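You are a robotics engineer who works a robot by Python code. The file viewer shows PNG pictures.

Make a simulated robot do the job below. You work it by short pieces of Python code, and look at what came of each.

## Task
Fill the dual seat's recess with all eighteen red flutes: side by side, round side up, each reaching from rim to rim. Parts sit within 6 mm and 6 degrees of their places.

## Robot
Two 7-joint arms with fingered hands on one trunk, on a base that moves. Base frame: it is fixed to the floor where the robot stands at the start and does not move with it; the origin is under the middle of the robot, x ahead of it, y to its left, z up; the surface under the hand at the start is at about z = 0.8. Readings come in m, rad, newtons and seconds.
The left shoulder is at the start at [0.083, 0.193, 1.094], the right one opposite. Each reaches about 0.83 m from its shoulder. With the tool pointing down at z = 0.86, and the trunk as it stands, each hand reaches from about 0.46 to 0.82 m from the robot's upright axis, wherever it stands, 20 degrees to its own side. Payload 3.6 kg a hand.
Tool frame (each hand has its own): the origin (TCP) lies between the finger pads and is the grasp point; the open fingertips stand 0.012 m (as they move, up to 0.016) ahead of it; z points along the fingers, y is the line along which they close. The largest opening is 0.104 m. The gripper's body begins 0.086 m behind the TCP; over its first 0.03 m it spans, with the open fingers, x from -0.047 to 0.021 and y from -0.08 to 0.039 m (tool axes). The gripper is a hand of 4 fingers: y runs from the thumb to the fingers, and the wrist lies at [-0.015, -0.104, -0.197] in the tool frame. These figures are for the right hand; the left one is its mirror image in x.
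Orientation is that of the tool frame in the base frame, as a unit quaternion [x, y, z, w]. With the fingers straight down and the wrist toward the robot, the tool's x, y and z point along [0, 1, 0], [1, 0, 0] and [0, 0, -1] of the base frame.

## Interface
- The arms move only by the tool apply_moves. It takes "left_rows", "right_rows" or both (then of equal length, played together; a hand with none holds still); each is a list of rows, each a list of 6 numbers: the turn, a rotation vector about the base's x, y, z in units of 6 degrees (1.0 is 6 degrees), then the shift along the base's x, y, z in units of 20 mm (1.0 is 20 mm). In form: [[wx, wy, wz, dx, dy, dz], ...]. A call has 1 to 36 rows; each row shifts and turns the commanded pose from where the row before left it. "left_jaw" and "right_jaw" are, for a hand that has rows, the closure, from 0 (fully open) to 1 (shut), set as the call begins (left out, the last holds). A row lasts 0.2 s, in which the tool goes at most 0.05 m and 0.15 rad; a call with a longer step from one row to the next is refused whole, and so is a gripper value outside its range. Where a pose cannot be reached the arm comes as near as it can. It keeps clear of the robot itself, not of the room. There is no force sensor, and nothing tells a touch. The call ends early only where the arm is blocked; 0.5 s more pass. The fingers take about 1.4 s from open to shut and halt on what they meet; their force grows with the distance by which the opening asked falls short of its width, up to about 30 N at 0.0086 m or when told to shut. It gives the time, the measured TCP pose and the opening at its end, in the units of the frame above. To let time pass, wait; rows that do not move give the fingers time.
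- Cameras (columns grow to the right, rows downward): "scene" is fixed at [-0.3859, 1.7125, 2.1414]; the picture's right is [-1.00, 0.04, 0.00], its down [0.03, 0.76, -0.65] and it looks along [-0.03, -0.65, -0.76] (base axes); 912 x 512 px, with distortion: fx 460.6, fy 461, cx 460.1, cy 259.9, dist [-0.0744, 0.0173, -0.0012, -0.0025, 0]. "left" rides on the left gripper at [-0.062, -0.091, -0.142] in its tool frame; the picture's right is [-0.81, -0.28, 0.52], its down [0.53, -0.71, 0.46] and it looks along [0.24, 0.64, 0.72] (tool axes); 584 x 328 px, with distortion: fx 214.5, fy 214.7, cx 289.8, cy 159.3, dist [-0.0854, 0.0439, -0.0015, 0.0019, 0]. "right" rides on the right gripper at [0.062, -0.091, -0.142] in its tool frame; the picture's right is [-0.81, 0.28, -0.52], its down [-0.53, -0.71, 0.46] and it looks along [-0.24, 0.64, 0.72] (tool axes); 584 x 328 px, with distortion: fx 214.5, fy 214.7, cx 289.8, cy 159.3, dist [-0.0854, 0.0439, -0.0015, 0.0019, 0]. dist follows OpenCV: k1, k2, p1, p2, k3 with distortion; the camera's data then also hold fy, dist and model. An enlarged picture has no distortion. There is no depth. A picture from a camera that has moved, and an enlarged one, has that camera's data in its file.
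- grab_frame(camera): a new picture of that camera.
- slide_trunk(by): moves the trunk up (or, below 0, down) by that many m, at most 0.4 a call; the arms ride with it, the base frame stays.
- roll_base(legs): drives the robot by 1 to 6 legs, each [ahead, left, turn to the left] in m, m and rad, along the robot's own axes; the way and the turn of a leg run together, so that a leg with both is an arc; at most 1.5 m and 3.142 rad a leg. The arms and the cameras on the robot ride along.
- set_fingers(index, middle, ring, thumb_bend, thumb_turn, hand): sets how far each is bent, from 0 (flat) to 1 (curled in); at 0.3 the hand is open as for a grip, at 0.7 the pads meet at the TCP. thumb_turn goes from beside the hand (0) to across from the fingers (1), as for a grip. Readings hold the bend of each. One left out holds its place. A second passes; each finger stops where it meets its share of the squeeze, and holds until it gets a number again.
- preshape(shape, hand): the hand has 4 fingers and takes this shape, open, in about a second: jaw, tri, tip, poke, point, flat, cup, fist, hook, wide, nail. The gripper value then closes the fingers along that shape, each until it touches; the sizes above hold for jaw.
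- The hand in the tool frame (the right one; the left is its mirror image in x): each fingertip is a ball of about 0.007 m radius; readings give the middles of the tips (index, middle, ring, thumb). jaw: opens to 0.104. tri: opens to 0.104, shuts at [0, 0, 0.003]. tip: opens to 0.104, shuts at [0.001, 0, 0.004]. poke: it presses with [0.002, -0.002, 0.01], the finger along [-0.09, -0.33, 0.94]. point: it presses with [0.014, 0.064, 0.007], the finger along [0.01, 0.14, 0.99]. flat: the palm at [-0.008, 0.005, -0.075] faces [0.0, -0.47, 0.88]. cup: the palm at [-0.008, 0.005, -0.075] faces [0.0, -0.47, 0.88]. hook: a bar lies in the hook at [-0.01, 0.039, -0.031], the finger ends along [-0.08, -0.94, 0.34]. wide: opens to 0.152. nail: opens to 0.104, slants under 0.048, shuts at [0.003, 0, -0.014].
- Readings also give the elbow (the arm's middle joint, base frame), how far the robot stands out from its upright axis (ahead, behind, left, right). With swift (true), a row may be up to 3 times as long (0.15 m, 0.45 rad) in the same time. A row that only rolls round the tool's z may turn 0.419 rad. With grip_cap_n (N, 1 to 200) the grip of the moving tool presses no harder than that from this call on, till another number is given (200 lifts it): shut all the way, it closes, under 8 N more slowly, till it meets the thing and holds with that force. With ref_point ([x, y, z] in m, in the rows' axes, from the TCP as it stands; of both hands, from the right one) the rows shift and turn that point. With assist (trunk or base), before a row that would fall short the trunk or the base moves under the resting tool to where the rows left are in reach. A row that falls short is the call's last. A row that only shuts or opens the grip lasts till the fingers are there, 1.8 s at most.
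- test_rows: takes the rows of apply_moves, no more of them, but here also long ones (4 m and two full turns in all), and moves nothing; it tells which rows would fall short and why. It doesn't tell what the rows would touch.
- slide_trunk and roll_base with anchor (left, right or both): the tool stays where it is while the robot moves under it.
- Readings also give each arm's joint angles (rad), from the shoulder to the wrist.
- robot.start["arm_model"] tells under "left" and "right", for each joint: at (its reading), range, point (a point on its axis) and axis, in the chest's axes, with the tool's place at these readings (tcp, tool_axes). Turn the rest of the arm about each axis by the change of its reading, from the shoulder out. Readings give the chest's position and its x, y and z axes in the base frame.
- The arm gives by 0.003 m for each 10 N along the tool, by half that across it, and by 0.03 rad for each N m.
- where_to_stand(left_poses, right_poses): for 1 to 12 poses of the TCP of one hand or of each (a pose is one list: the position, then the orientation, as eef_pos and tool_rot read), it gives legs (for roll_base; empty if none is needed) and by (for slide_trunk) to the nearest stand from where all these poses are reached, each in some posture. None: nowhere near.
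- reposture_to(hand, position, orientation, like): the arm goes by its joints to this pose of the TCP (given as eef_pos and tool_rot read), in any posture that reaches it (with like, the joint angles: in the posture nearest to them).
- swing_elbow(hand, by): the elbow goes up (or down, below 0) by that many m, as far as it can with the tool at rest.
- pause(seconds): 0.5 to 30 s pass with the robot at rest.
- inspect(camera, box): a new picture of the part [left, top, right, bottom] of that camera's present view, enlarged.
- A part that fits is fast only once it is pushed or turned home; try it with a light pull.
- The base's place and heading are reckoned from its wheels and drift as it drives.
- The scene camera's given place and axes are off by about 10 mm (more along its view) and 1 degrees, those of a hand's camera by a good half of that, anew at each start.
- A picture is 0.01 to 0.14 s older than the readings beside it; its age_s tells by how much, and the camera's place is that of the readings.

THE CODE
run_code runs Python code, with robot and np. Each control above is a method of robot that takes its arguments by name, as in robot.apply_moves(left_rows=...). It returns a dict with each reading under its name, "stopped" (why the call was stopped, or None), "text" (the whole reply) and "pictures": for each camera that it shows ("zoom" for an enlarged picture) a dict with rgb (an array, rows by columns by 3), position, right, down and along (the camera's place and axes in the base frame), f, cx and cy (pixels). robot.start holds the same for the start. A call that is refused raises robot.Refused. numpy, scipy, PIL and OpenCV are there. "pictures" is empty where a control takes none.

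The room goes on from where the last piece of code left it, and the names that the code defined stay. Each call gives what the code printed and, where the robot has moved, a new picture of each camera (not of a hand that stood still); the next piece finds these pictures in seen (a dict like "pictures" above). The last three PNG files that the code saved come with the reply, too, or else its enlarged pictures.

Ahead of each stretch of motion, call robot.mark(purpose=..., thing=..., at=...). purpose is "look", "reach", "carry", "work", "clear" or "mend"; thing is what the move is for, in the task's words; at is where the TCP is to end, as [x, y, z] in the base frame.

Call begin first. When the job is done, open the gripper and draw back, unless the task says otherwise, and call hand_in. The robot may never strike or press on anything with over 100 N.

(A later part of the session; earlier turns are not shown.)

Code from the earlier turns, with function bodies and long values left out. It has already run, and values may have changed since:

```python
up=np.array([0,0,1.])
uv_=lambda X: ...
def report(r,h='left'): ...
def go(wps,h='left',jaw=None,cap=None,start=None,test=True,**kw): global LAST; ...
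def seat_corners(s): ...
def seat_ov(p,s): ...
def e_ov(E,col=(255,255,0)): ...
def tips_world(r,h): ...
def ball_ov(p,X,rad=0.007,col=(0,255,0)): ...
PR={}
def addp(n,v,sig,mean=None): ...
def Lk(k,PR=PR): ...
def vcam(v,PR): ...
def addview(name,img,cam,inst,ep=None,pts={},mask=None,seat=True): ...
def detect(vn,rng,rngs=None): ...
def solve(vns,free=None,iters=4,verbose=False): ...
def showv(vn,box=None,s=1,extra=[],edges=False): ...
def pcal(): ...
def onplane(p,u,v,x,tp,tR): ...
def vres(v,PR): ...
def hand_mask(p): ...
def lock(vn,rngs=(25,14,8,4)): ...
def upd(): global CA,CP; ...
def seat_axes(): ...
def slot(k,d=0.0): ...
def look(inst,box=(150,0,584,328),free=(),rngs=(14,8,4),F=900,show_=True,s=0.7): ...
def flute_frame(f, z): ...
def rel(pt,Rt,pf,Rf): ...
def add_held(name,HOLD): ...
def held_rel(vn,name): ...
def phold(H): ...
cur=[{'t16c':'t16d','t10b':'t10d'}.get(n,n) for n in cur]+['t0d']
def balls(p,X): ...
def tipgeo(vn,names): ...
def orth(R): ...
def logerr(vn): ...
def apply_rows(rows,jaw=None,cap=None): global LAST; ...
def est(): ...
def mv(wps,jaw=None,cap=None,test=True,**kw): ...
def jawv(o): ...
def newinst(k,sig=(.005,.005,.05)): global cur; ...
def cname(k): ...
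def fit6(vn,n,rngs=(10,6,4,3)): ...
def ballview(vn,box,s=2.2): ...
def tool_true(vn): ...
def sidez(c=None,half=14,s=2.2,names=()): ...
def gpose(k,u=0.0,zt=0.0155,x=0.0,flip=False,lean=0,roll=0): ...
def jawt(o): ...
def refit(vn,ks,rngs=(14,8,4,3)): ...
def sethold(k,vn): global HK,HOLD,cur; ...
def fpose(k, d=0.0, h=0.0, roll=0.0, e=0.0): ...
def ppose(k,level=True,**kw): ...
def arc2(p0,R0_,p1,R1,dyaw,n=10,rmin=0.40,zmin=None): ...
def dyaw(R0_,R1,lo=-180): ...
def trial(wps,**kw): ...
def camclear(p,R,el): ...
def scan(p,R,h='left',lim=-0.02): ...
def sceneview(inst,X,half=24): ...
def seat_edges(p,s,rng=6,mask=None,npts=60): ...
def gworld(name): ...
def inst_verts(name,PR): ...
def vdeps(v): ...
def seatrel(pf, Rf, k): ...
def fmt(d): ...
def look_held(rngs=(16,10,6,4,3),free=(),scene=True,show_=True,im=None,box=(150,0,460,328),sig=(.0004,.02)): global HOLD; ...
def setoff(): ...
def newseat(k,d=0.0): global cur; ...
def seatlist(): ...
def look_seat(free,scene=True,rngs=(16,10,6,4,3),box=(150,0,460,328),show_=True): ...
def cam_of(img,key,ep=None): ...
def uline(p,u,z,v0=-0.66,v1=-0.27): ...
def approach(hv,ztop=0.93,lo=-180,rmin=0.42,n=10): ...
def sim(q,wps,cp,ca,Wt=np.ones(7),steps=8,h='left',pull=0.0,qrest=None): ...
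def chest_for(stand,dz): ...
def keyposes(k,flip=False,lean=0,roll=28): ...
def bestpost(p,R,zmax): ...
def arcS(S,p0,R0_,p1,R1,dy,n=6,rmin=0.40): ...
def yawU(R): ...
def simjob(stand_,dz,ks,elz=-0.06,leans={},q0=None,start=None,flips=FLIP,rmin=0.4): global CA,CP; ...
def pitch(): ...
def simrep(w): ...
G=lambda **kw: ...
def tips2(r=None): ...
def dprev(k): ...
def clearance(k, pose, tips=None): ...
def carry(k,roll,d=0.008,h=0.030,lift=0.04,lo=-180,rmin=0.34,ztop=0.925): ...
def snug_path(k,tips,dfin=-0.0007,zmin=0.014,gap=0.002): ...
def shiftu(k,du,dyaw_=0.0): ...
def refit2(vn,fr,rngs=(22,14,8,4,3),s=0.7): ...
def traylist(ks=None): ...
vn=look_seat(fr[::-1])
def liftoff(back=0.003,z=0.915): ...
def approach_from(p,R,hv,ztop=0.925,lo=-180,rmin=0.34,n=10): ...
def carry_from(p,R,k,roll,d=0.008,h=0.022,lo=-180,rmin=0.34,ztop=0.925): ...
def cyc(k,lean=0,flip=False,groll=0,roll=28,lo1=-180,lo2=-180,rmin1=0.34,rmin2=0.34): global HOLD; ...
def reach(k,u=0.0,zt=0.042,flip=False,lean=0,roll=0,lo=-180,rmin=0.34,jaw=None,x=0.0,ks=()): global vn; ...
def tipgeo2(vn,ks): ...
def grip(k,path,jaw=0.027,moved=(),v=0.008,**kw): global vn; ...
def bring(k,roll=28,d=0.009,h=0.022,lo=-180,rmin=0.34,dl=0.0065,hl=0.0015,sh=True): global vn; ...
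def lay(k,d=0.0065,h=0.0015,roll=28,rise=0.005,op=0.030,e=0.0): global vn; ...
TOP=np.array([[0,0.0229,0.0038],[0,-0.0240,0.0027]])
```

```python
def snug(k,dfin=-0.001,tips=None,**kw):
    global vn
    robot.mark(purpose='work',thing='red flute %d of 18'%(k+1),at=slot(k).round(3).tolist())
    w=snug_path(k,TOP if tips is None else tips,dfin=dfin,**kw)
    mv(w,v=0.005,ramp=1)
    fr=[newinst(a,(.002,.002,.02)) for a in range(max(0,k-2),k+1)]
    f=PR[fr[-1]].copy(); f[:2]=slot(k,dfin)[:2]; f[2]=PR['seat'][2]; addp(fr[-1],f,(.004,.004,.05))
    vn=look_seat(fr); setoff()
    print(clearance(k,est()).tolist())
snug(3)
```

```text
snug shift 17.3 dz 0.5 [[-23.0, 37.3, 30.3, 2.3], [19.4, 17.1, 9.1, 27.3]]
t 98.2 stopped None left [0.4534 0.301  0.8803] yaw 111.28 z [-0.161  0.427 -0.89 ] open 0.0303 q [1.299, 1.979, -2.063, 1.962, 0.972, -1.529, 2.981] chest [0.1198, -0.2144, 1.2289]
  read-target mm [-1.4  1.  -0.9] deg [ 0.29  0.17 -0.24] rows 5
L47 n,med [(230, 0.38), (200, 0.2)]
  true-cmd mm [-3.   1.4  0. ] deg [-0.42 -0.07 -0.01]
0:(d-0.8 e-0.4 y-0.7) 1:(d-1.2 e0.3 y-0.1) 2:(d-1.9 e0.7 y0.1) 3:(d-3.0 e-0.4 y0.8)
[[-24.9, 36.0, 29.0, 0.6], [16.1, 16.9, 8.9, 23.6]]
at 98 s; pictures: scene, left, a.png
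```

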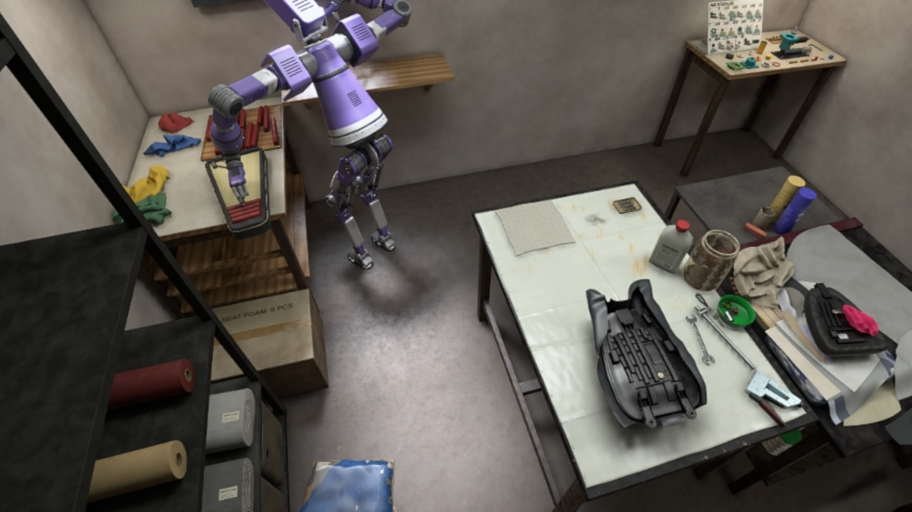

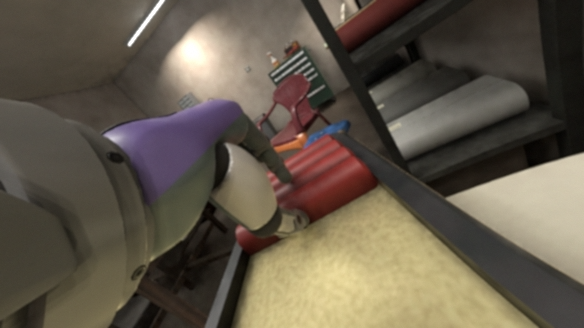

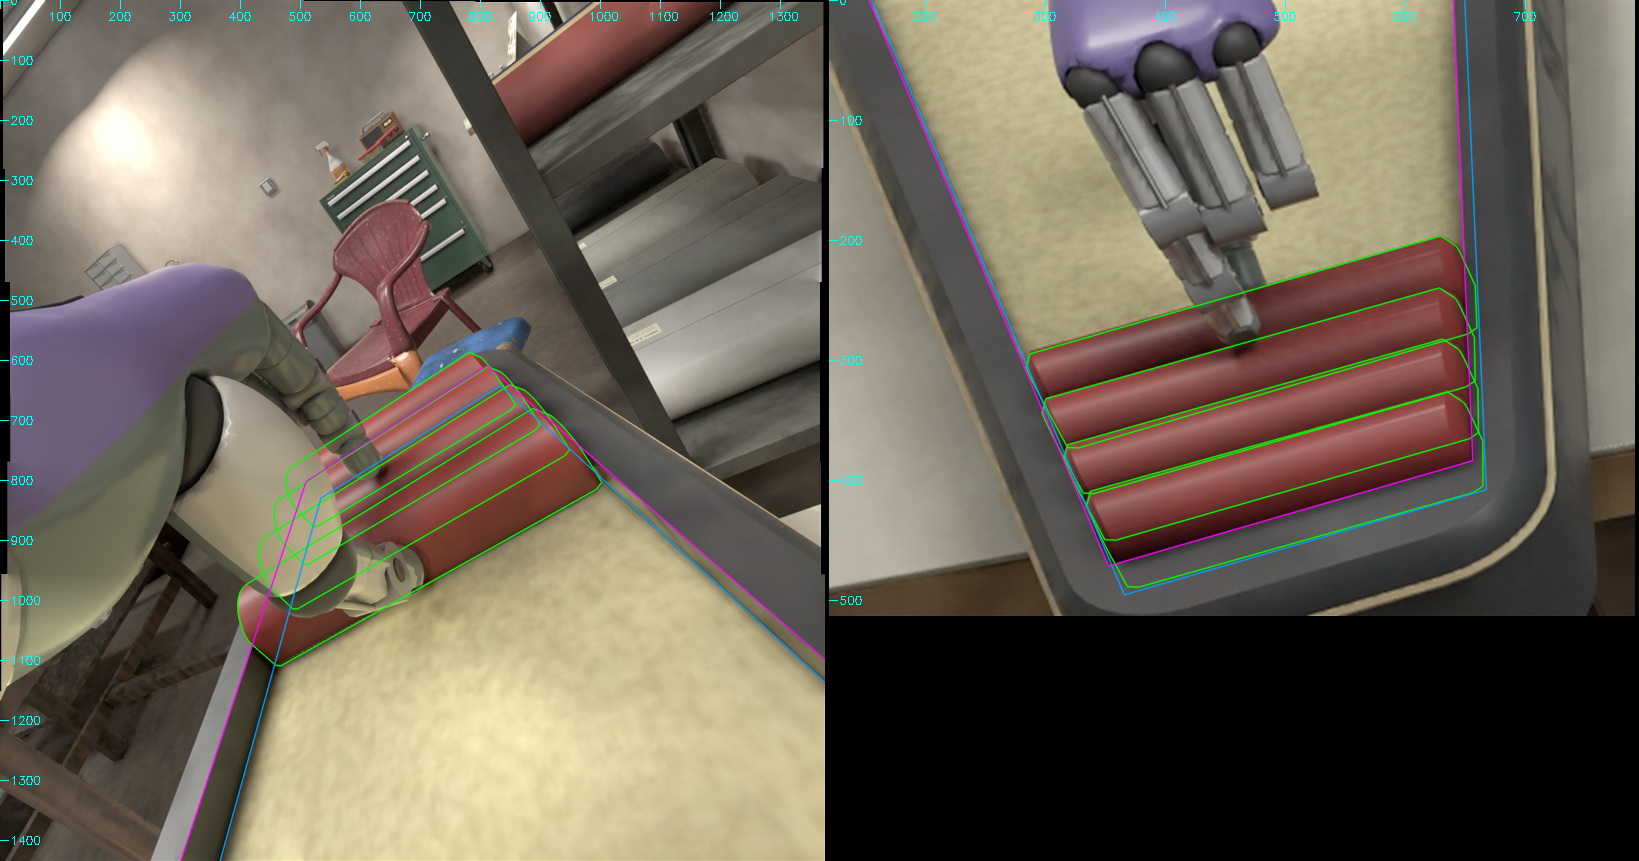

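```python
k=4
reach(4,u=0.005,zt=0.044,ks=(9,4,6))
```

```text
sim: err 0.000 minmargin 0.03 cam 0.092 elz 1.12 | end m 0.55 cam 0.092 [ 1.56  0.63 -1.46  1.38  0.62 -1.45  1.74]
t 103.6 stopped None left [ 0.7036 -0.4192  0.8535] yaw 7.06 z [ 0.007  0.002 -1.   ] open 0.0303 q [1.569, 0.628, -1.47, 1.391, 0.613, -1.463, 1.754] chest [0.1213, -0.2146, 1.2264]
  read-target mm [-0.8  0.2 -0.3] deg [ 0.11 -0.4   0.13] rows 25
L49 n 569 med 0.32 true-read mm [ 0.1  0.  -0.3] deg [ 0.03 -0.53 -0.04] sd [0.3 0.2 0.1]
  true-cmd mm [-3.8  1.6 -0.6] deg [ 0.16 -0.51  0.05]
   t9_125 index/thumb (across,along,up) [[60.2, -5.9, 25.8], [15.2, -1.4, 26.5]]
   t4_126 index/thumb (across,along,up) [[27.7, 0.8, 25.8], [-17.5, 0.7, 26.5]]
   t6_127 index/thumb (across,along,up) [[-15.9, 5.5, 25.8], [-60.9, 9.1, 26.5]]
[[-0.0002, 0.0221, 0.0047], [-0.0002, -0.0231, 0.0033]]
at 104 s; pictures: scene, left, a.png
```

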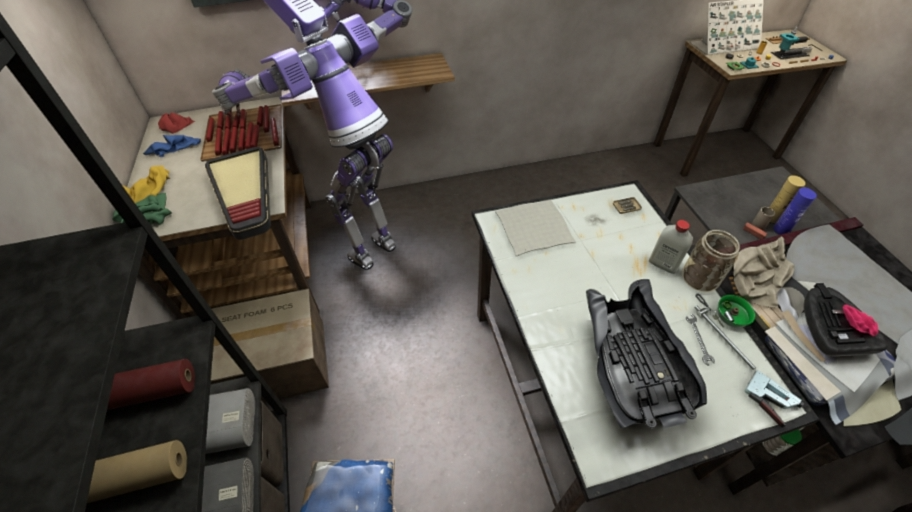

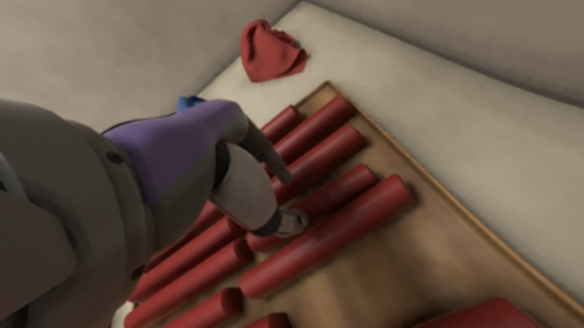

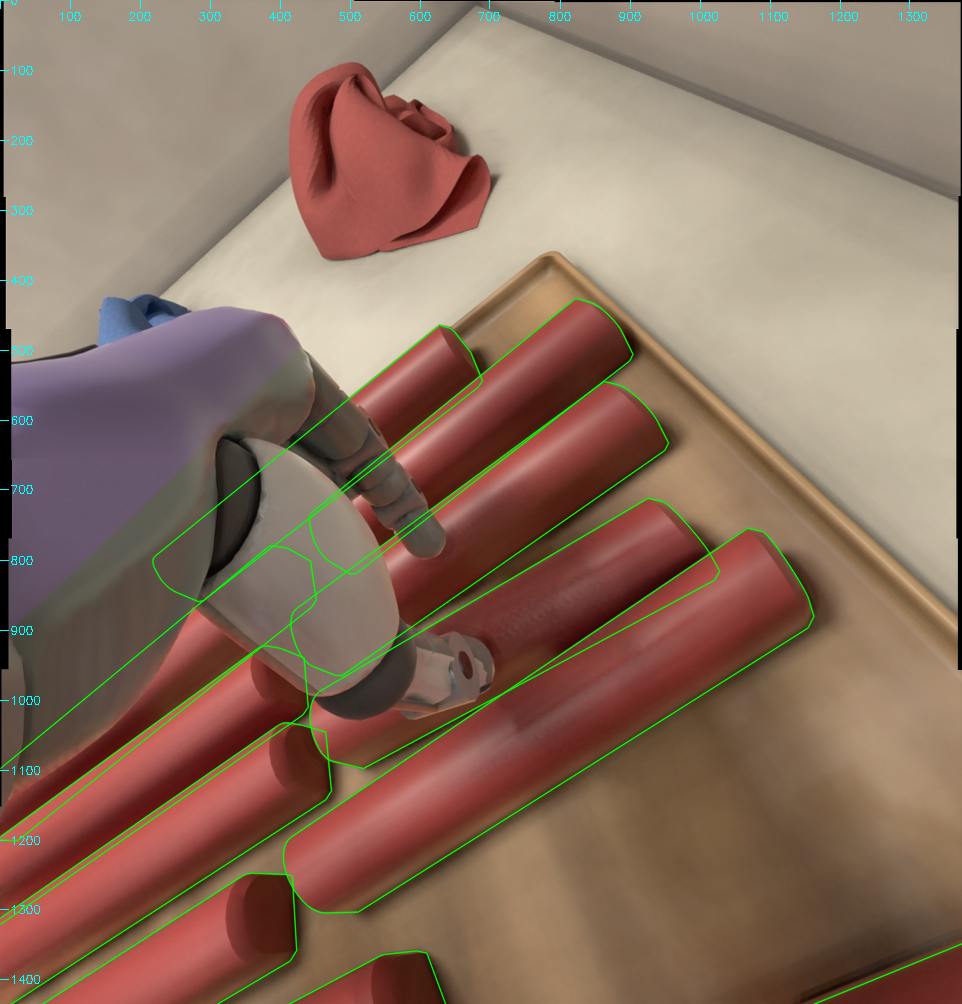

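```python
grip(4,[(5.0,30.5),(-1,28),(-5.5,26.5),(-1.5,21),(-0.5,15.5)],moved=[(9,-12,0),(6,0,0)],v=[0.008,0.004,0.005,0.005,0.005])
```

```text
t 105.5 stopped None left [ 0.6994 -0.4227  0.8251] yaw 7.06 z [-0.007 -0.007 -1.   ] open 0.0263 q [1.522, 0.597, -1.468, 1.33, 0.59, -1.407, 1.763] chest [0.1212, -0.2146, 1.2264]
  read-target mm [ 0.4 -2.6 -0.2] deg [-0.43  0.38  0.13] rows 8
[[-0.0004, 0.021, 0.0038], [0.0, -0.022, 0.0031]]
t 106.6 stopped None left [ 0.6995 -0.4224  0.825 ] yaw 7.06 z [-0.007 -0.007 -1.   ] open 0.0205 q [1.522, 0.599, -1.468, 1.332, 0.588, -1.407, 1.765] chest [0.1212, -0.2146, 1.2264]
[[-0.0008, 0.0182, 0.0031], [0.0006, -0.0179, 0.0032]]
L50 n 583 med 0.19 true-read mm [ 1.5  1.5 -0.1] deg [-0.03 -0.28  0.  ] sd [0.3 0.2 0.1]
  true-cmd mm [-1.7  0.8 -1. ] deg [-0.3  -0.41  0.18]
   t9_129 index/thumb (across,along,up) [[63.9, -3.5, -1.3], [27.8, -1.1, -1.3]]
   t6_130 index/thumb (across,along,up) [[-25.3, 3.5, -1.3], [-61.2, 7.2, -1.3]]
   t4_131 index/thumb (across,along,up) [[18.6, -2.5, -1.3], [-17.4, -0.2, -1.3]]
4:(0.6005,-0.5533,8.4) 6:(0.6442,-0.5608,10.7) 9:(0.5553,-0.5499,8.6)
at 107 s; pictures: scene, left, a.png
```

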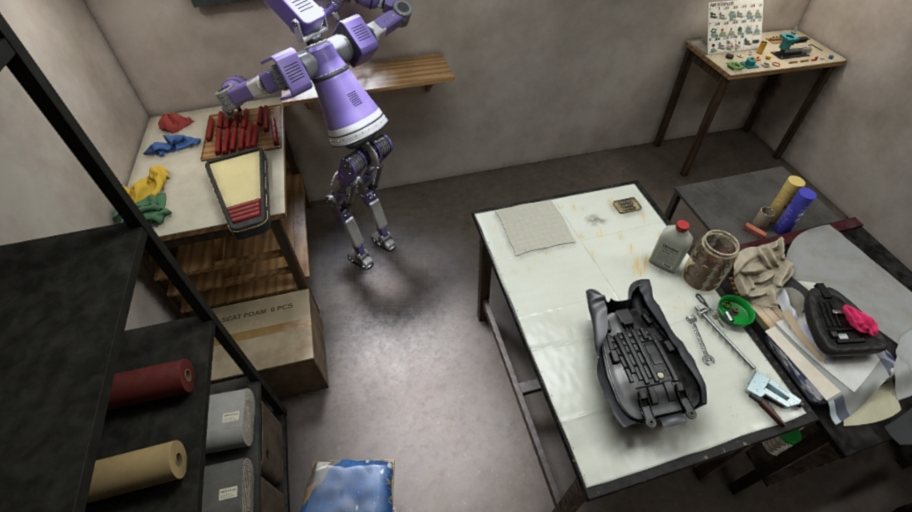

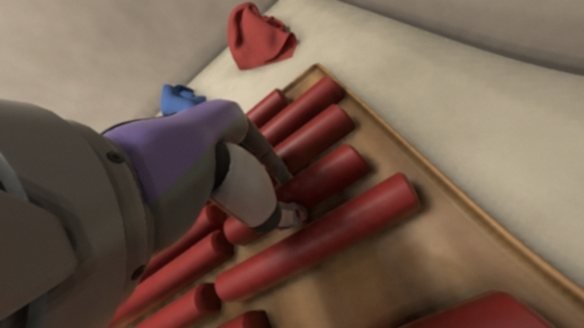

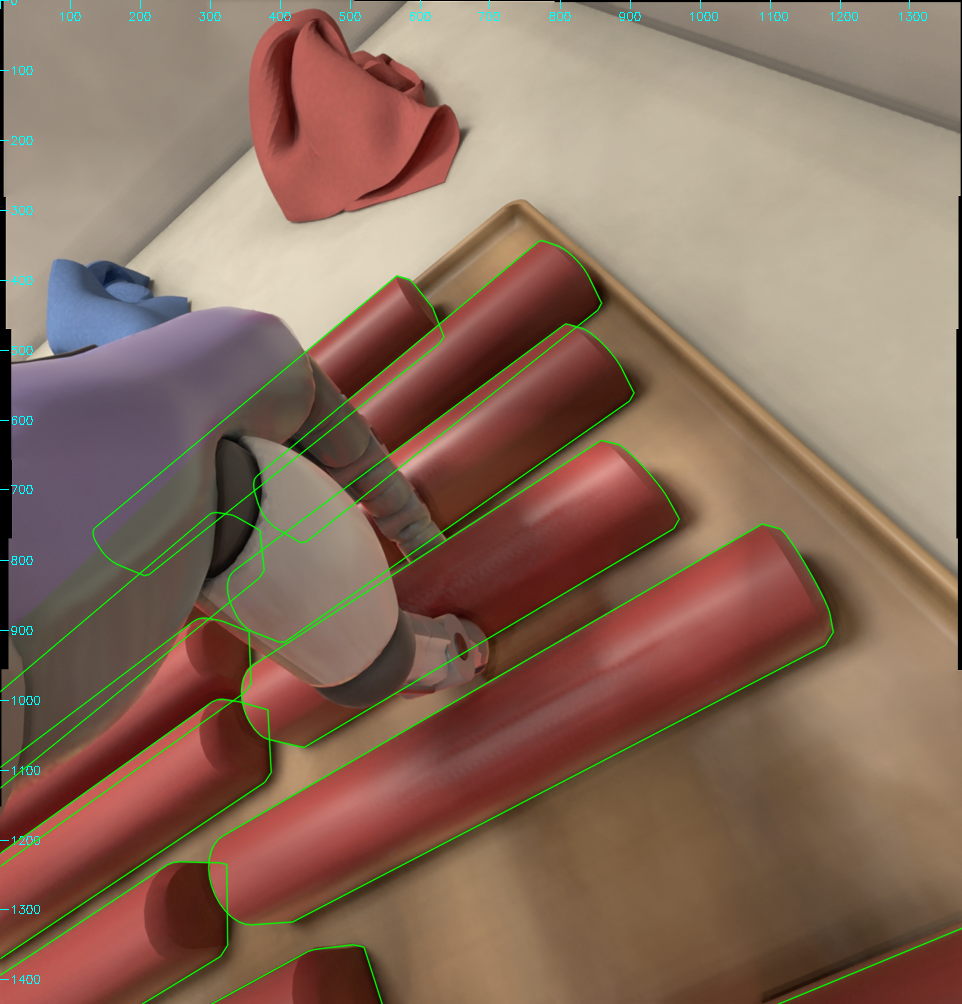

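```python
bring(4,d=0.007,dl=0.004)
```

```text
hold axis centre mm [ 1.2 -0.5  2.4] across [ 0.023  1.    -0.003] along [ 1.    -0.023 -0.008] up [-0.008 -0.003 -1.   ]
sim: err 0.000 minmargin 0.01 cam 0.092 elz 1.14 | end m 0.01 cam 0.092 [ 1.29  1.95 -1.93  2.03  1.03 -1.68  2.99]
t 112.1 stopped None left [0.4703 0.2602 0.8943] yaw 110.39 z [-0.168  0.426 -0.889] open 0.0201 q [1.276, 1.955, -1.927, 2.032, 1.035, -1.662, 2.99] chest [0.1213, -0.2146, 1.2263]
  read-target mm [-2.1 -0.1 -0.6] deg [-0.63  0.02  0.23] rows 25
L51 n,med [(209, 0.24), (274, 0.2)] sd [0.4 0.2 0.2]
  true-cmd mm [-3.4  2.8 -1.8] deg [-0.27 -0.35  0.31]
hold axis centre mm [ 0.6 -1.   2.3] across [ 0.007  0.999 -0.033] along [ 1.    -0.007  0.005] up [ 0.004 -0.033 -0.999]
  in seat: d=4.7 h=20.9 e=-0.2 roll=29.0 pitch=0.0 yaw=-0.8
[[-4.2 27.5 20.5  7.8]
 [27.6 12.9  4.9 36.3]]
at 112 s; pictures: scene, left, a.png
```

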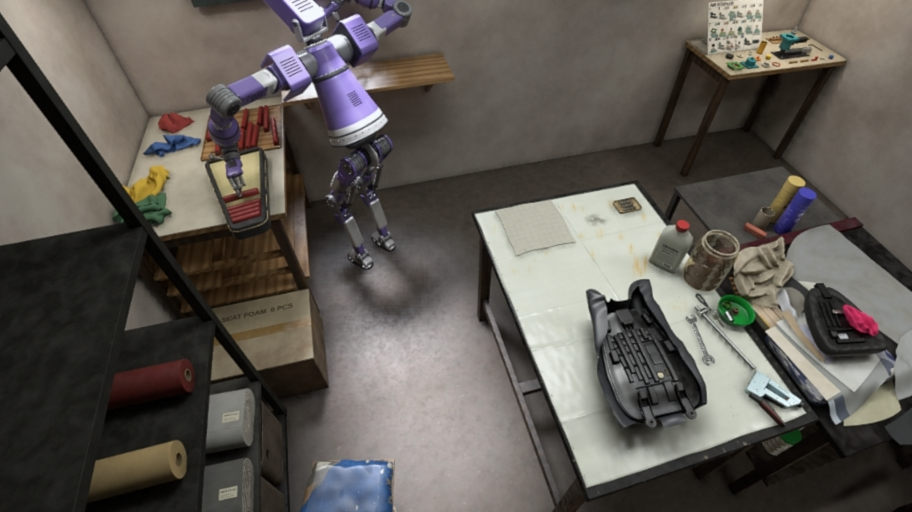

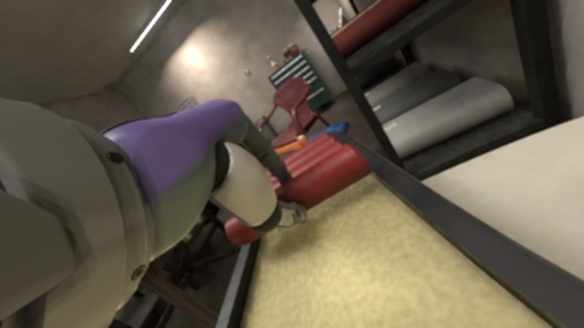

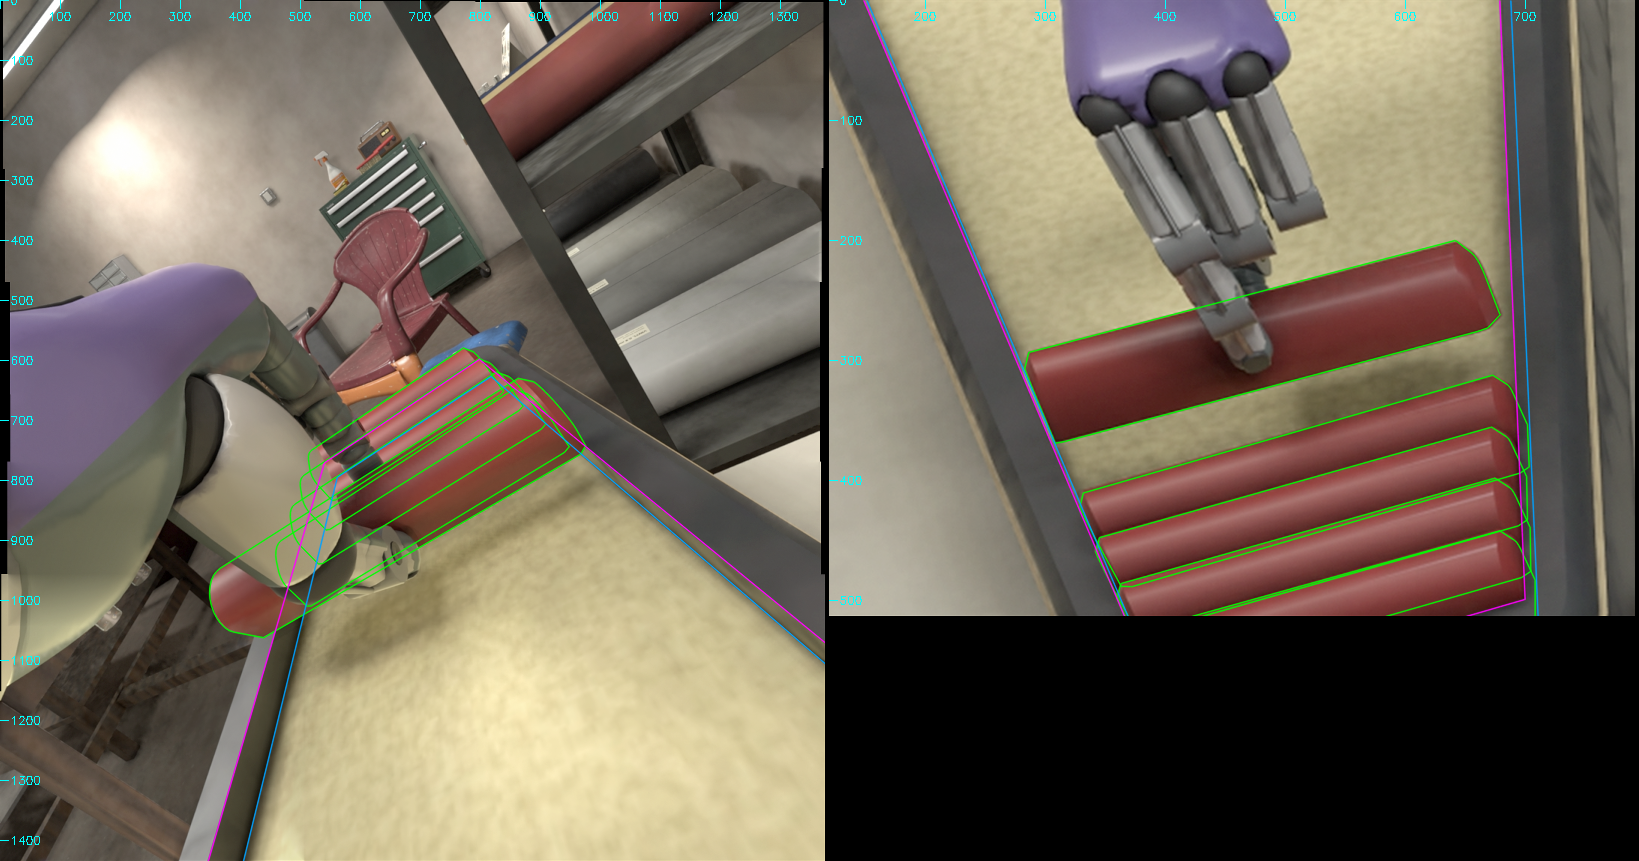

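```python
lay(4,d=0.005,rise=0.004)
```

```text
t 113.3 stopped None left [0.4708 0.2605 0.8765] yaw 111.06 z [-0.168  0.409 -0.897] open 0.0201 q [1.276, 1.913, -1.96, 1.991, 1.051, -1.611, 3.014] chest [0.1212, -0.2146, 1.2263]
  read-target mm [-0.1 -2.   1.9] deg [ 0.08  0.12 -0.24] rows 4
t 114.2 stopped None left [0.4713 0.2599 0.8804] yaw 111.06 z [-0.168  0.409 -0.897] open 0.0255 q [1.276, 1.923, -1.946, 1.998, 1.051, -1.621, 3.002] chest [0.1213, -0.2146, 1.2263]
  read-target mm [ 0.4 -2.6  1.8] deg [ 0.08  0.12 -0.24] rows 2
L53 n,med [(233, 0.26), (252, 0.2)]
  true-cmd mm [-1.6  0.8  0.7] deg [-0.32 -0.29  0.29]
0:(d-0.8 e-0.4 y-0.7) 1:(d-1.2 e0.3 y-0.1) 2:(d-1.9 e0.7 y0.1) 3:(d-3.0 e-0.4 y0.8) 4:(d8.6 e1.7 y0.6)
[[-5.8, 36.9, 29.9, 11.6], [36.8, 17.2, 9.2, 45.4]]
at 114 s; pictures: scene, left, a.png
```

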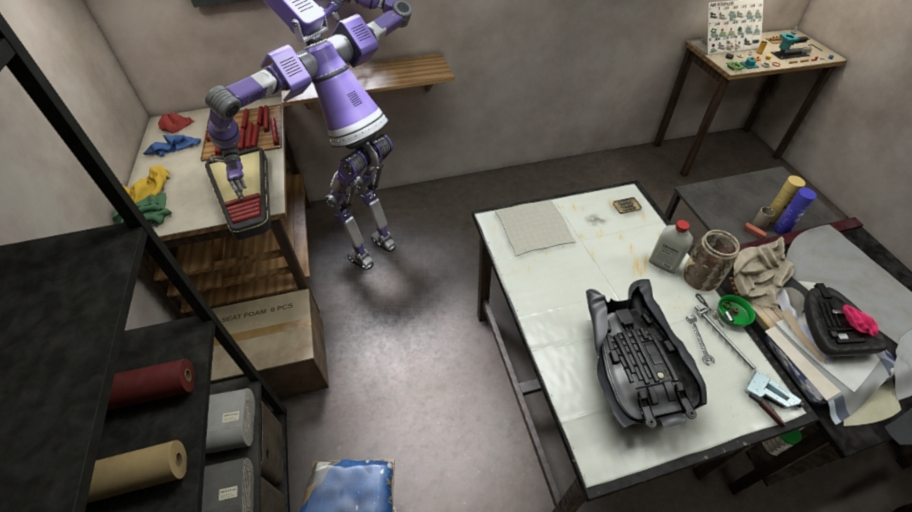

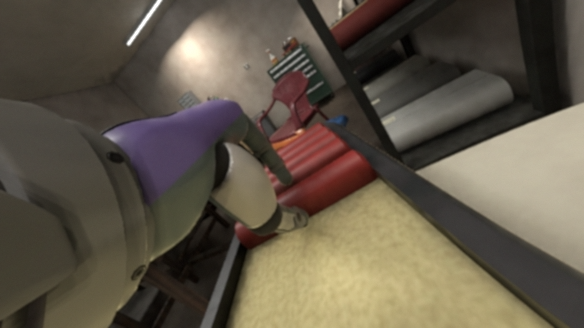

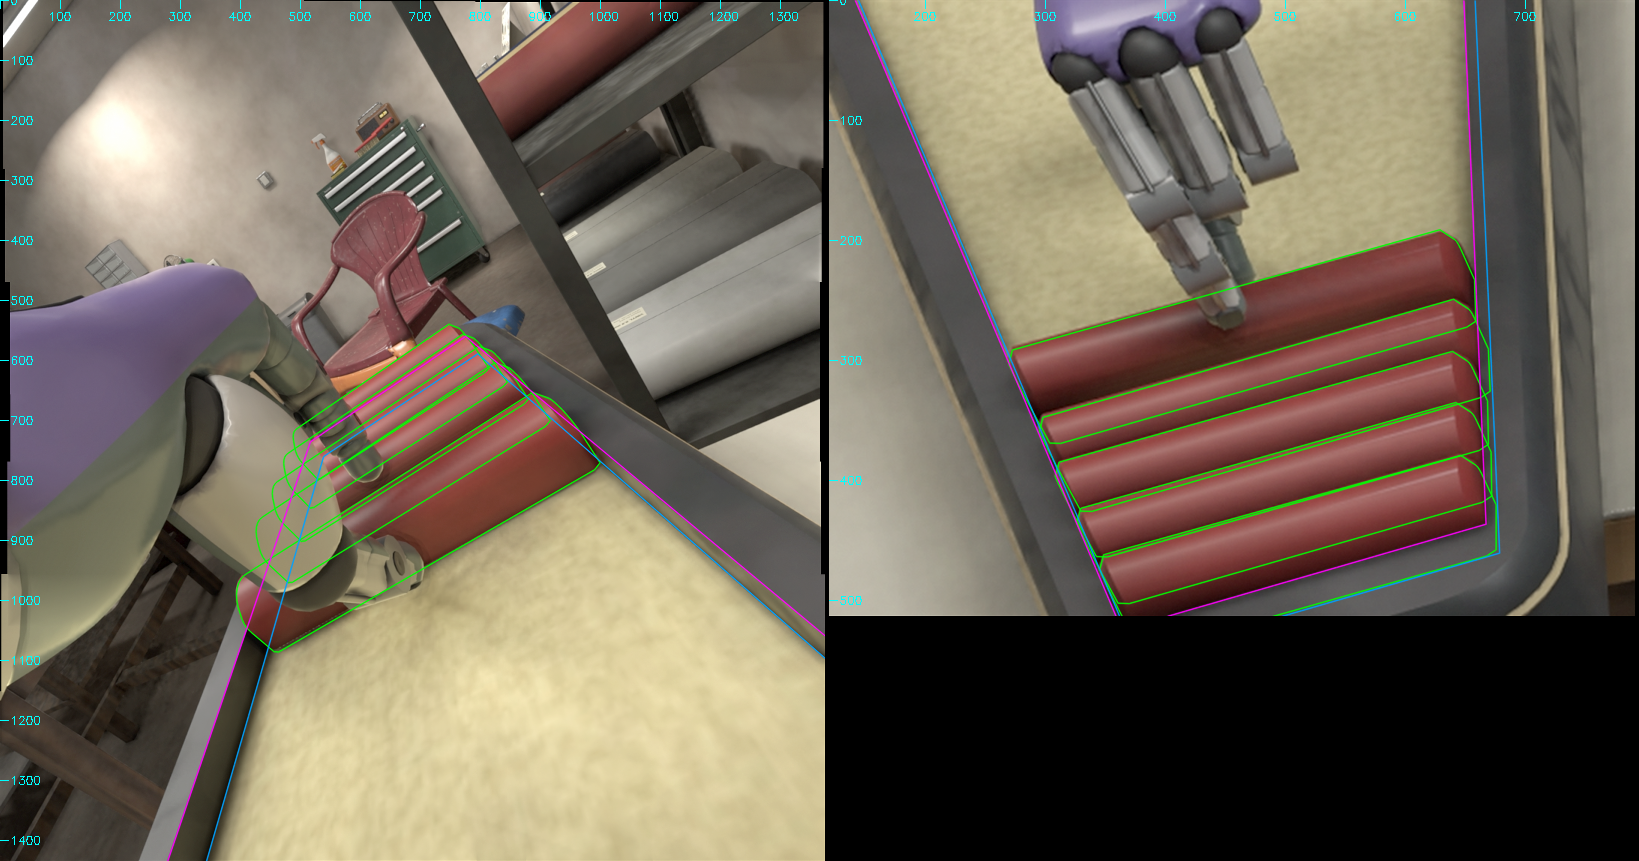

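```python
snug(4,dfin=0.0003)
```

```text
snug shift 16.1 dz 0.4 [[-21.9, 37.3, 30.3, 2.8], [20.7, 17.7, 9.7, 29.3]]
t 115.5 stopped None left [0.465  0.2746 0.8805] yaw 111.06 z [-0.168  0.409 -0.897] open 0.0287 q [1.258, 1.946, -1.969, 1.99, 1.031, -1.576, 2.993] chest [0.1213, -0.2146, 1.2263]
  read-target mm [-1.1 -0.7 -1. ] deg [ 0.13  0.06 -0.22] rows 5
L55 n,med [(242, 0.24), (248, 0.2)]
  true-cmd mm [-2.3  0.6  0.2] deg [-0.29 -0.22  0.31]
0:(d-0.8 e-0.4 y-0.7) 1:(d-1.2 e0.3 y-0.1) 2:(d-1.8 e0.7 y0.1) 3:(d-2.3 e-0.1 y0.3) 4:(d0.7 e1.5 y-1.0)
[[-21.3, 36.0, 29.0, 1.6], [19.7, 16.3, 8.3, 27.6]]
at 116 s; pictures: scene, left, a.png
```

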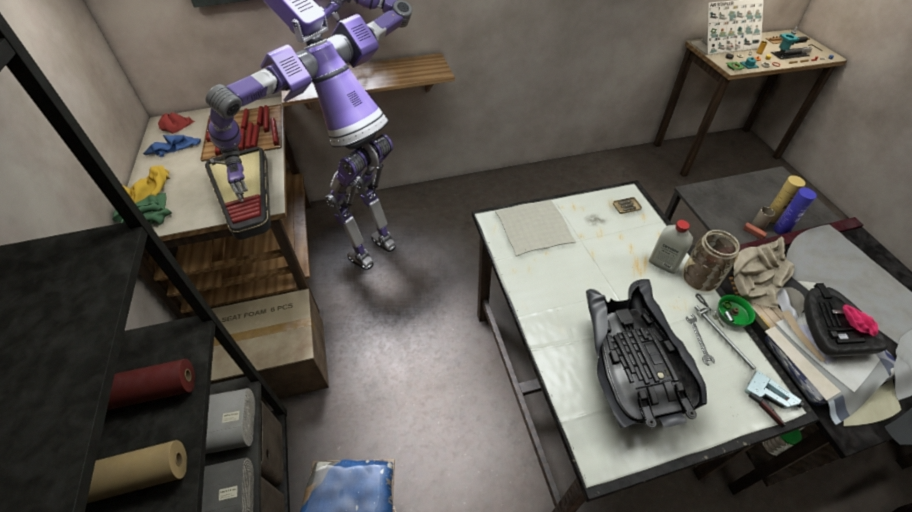

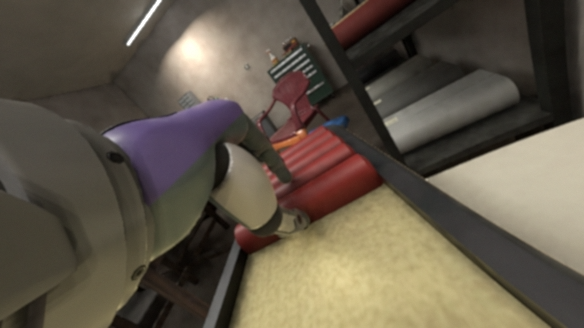

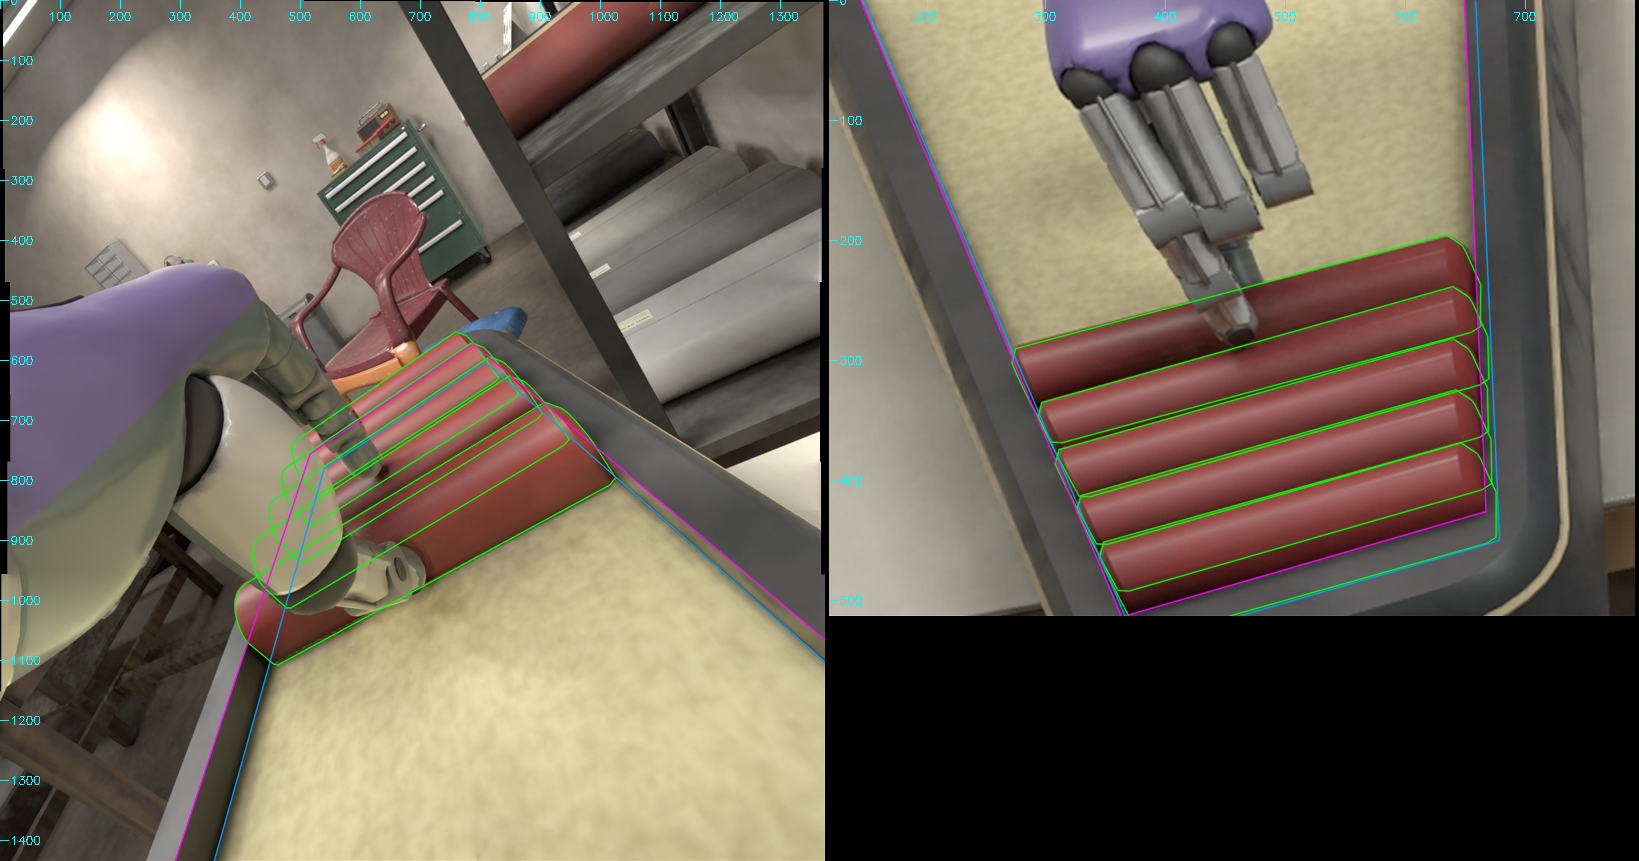

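```python
k=5
reach(5,u=0.002,zt=0.042,ks=(6,5,11))
```

```text
sim: err 0.000 minmargin 0.02 cam 0.092 elz 1.12 | end m 0.72 cam 0.092 [ 1.61  0.45 -1.4   0.85  0.65 -1.29  1.55]
t 120.9 stopped None left [ 0.7896 -0.4256  0.8537] yaw 13.24 z [ 0.006  0.001 -1.   ] open 0.0287 q [1.609, 0.456, -1.401, 0.853, 0.651, -1.283, 1.55] chest [0.1208, -0.2143, 1.228]
  read-target mm [ 0.2 -0.6  1.9] deg [ 0.04 -0.32 -0.35] rows 25
L57 n 470 med 0.27 true-read mm [-0.1  0.1 -0.5] deg [ 0.11 -0.14  0.02] sd [0.3 0.3 0.1]
  true-cmd mm [-2.2  0.1  1.6] deg [ 0.12 -0.11 -0.01]
   t6_141 index/thumb (across,along,up) [[64.7, -13.7, 26.1], [19.2, -16.1, 26.0]]
   t5_142 index/thumb (across,along,up) [[25.2, 0.7, 26.1], [-20.3, 0.6, 26.0]]
   t11_143 index/thumb (across,along,up) [[-19.8, -69.6, 26.1], [-65.3, -71.1, 26.0]]
[[0.0007, 0.0219, 0.0042], [0.0003, -0.0236, 0.0039]]
at 121 s; pictures: scene, left, a.png
```

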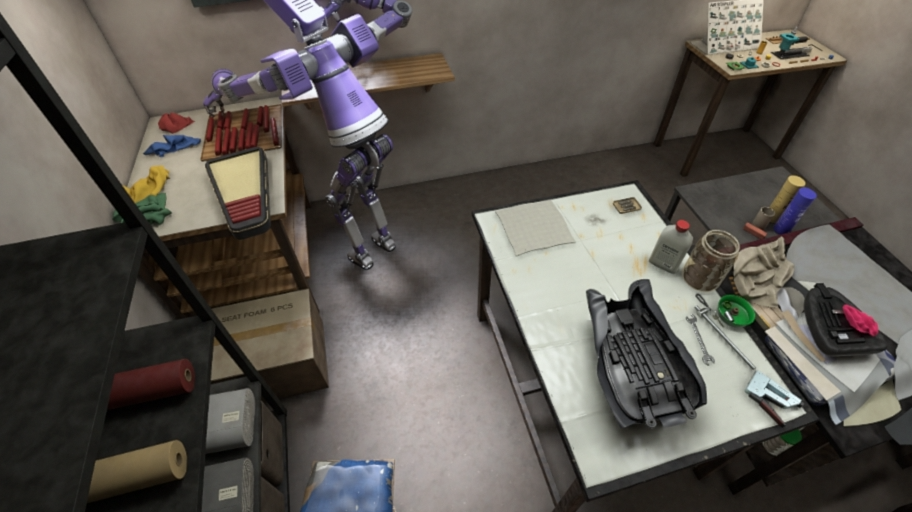

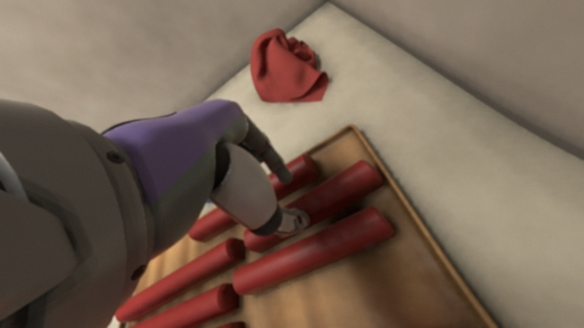

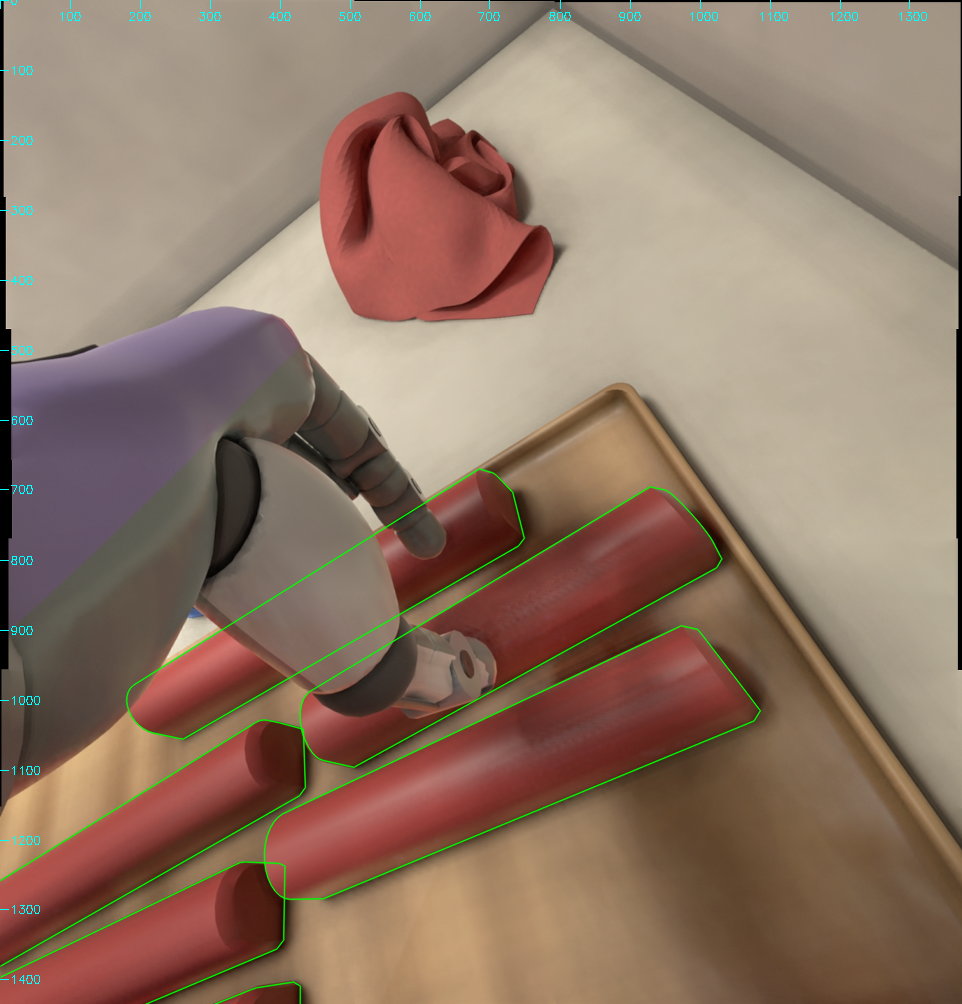

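```python
grip(5,[(2.0,27),(-4.3,26),(-1.5,21),(-0.5,15.5)],jaw=None,moved=[(6,-5,-1),(11,0,0)],v=[0.008,0.005,0.005,0.005])
```

```text
t 122.5 stopped None left [ 0.7877 -0.4252  0.8225] yaw 13.65 z [-0.006 -0.001 -1.   ] open 0.0287 q [1.567, 0.401, -1.396, 0.747, 0.635, -1.216, 1.548] chest [0.1208, -0.2143, 1.228]
  read-target mm [ 0.7  0.4 -2.8] deg [-0.04  0.32  0.06] rows 7
[[0.0007, 0.0219, 0.0042], [0.0003, -0.0236, 0.0039]]
t 123.6 stopped None left [ 0.7879 -0.4249  0.8226] yaw 13.65 z [-0.003 -0.    -1.   ] open 0.022 q [1.567, 0.403, -1.396, 0.749, 0.635, -1.218, 1.55] chest [0.1208, -0.2143, 1.228]
[[-0.0001, 0.0189, 0.0043], [0.0002, -0.0172, 0.0028]]
L58 n 431 med 0.26 true-read mm [-0.7 -0.4  0. ] deg [ 0.4   0.32 -0.04] sd [0.5 0.5 0.3]
  true-cmd mm [-2.   0.4 -1.1] deg [0.5  0.36 0.01]
   t6_145 index/thumb (across,along,up) [[66.4, -10.8, -4.8], [30.5, -14.0, -3.1]]
   t11_146 index/thumb (across,along,up) [[-26.0, -68.9, -4.8], [-62.0, -69.5, -3.1]]
   t5_147 index/thumb (across,along,up) [[19.2, 0.3, -4.8], [-16.9, 1.1, -3.1]]
5:(0.6841,-0.5770,14.5) 6:(0.6376,-0.5607,8.0) 11:(0.7286,-0.5066,12.2)
at 124 s; pictures: scene, left, a.png
```

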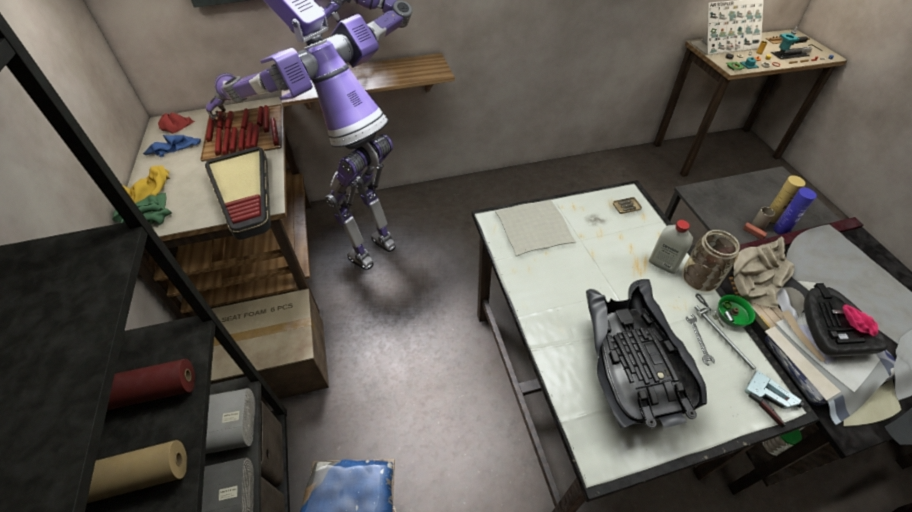

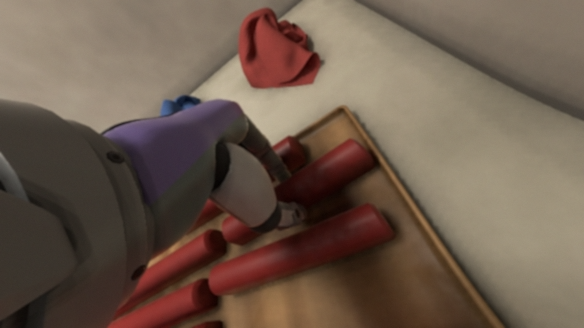

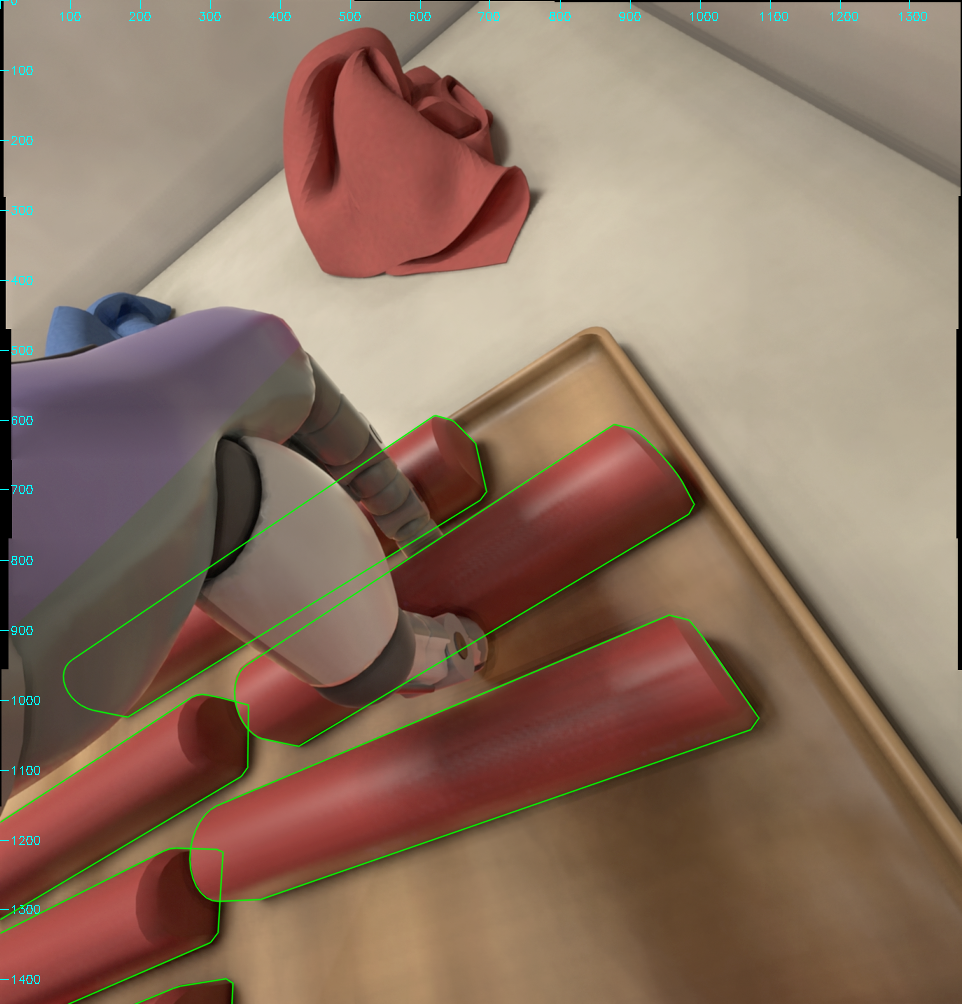

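```python
bring(5,d=0.009,dl=0.007,hl=0.002)
```

```text
hold axis centre mm [-0.6 -0.3  0.1] across [ 0.015  1.    -0.006] along [ 1.    -0.015  0.008] up [ 0.008 -0.007 -1.   ]
sim: err 0.000 minmargin 0.01 cam 0.092 elz 1.15 | end m 0.01 cam 0.092 [ 1.45  1.91 -2.    2.03  1.05 -1.79  2.99]
t 129.1 stopped None left [0.4813 0.2325 0.8916] yaw 110.90 z [-0.168  0.437 -0.884] open 0.0227 q [1.431, 1.901, -1.991, 2.039, 1.049, -1.787, 3.021] chest [0.1202, -0.2147, 1.2299]
  read-target mm [ 0.5 -2.  -1.2] deg [ 0.55 -0.65 -0.32] rows 25
L59 n,med [(240, 0.23), (311, 0.22)] sd [0.3 0.2 0.2]
  true-cmd mm [-1.9 -0.2 -1.5] deg [-0.02 -0.46  0.05]
hold axis centre mm [-0.7 -0.7  0.2] across [-0.001  1.    -0.013] along [ 1.     0.001 -0.002] up [-0.002 -0.013 -1.   ]
  in seat: d=9.8 h=21.3 e=-0.1 roll=28.4 pitch=-0.0 yaw=-0.7
[[-2.8 28.1 21.1  6. ]
 [29.9 11.7  3.7 35.1]]
at 129 s; pictures: scene, left, a.png
```

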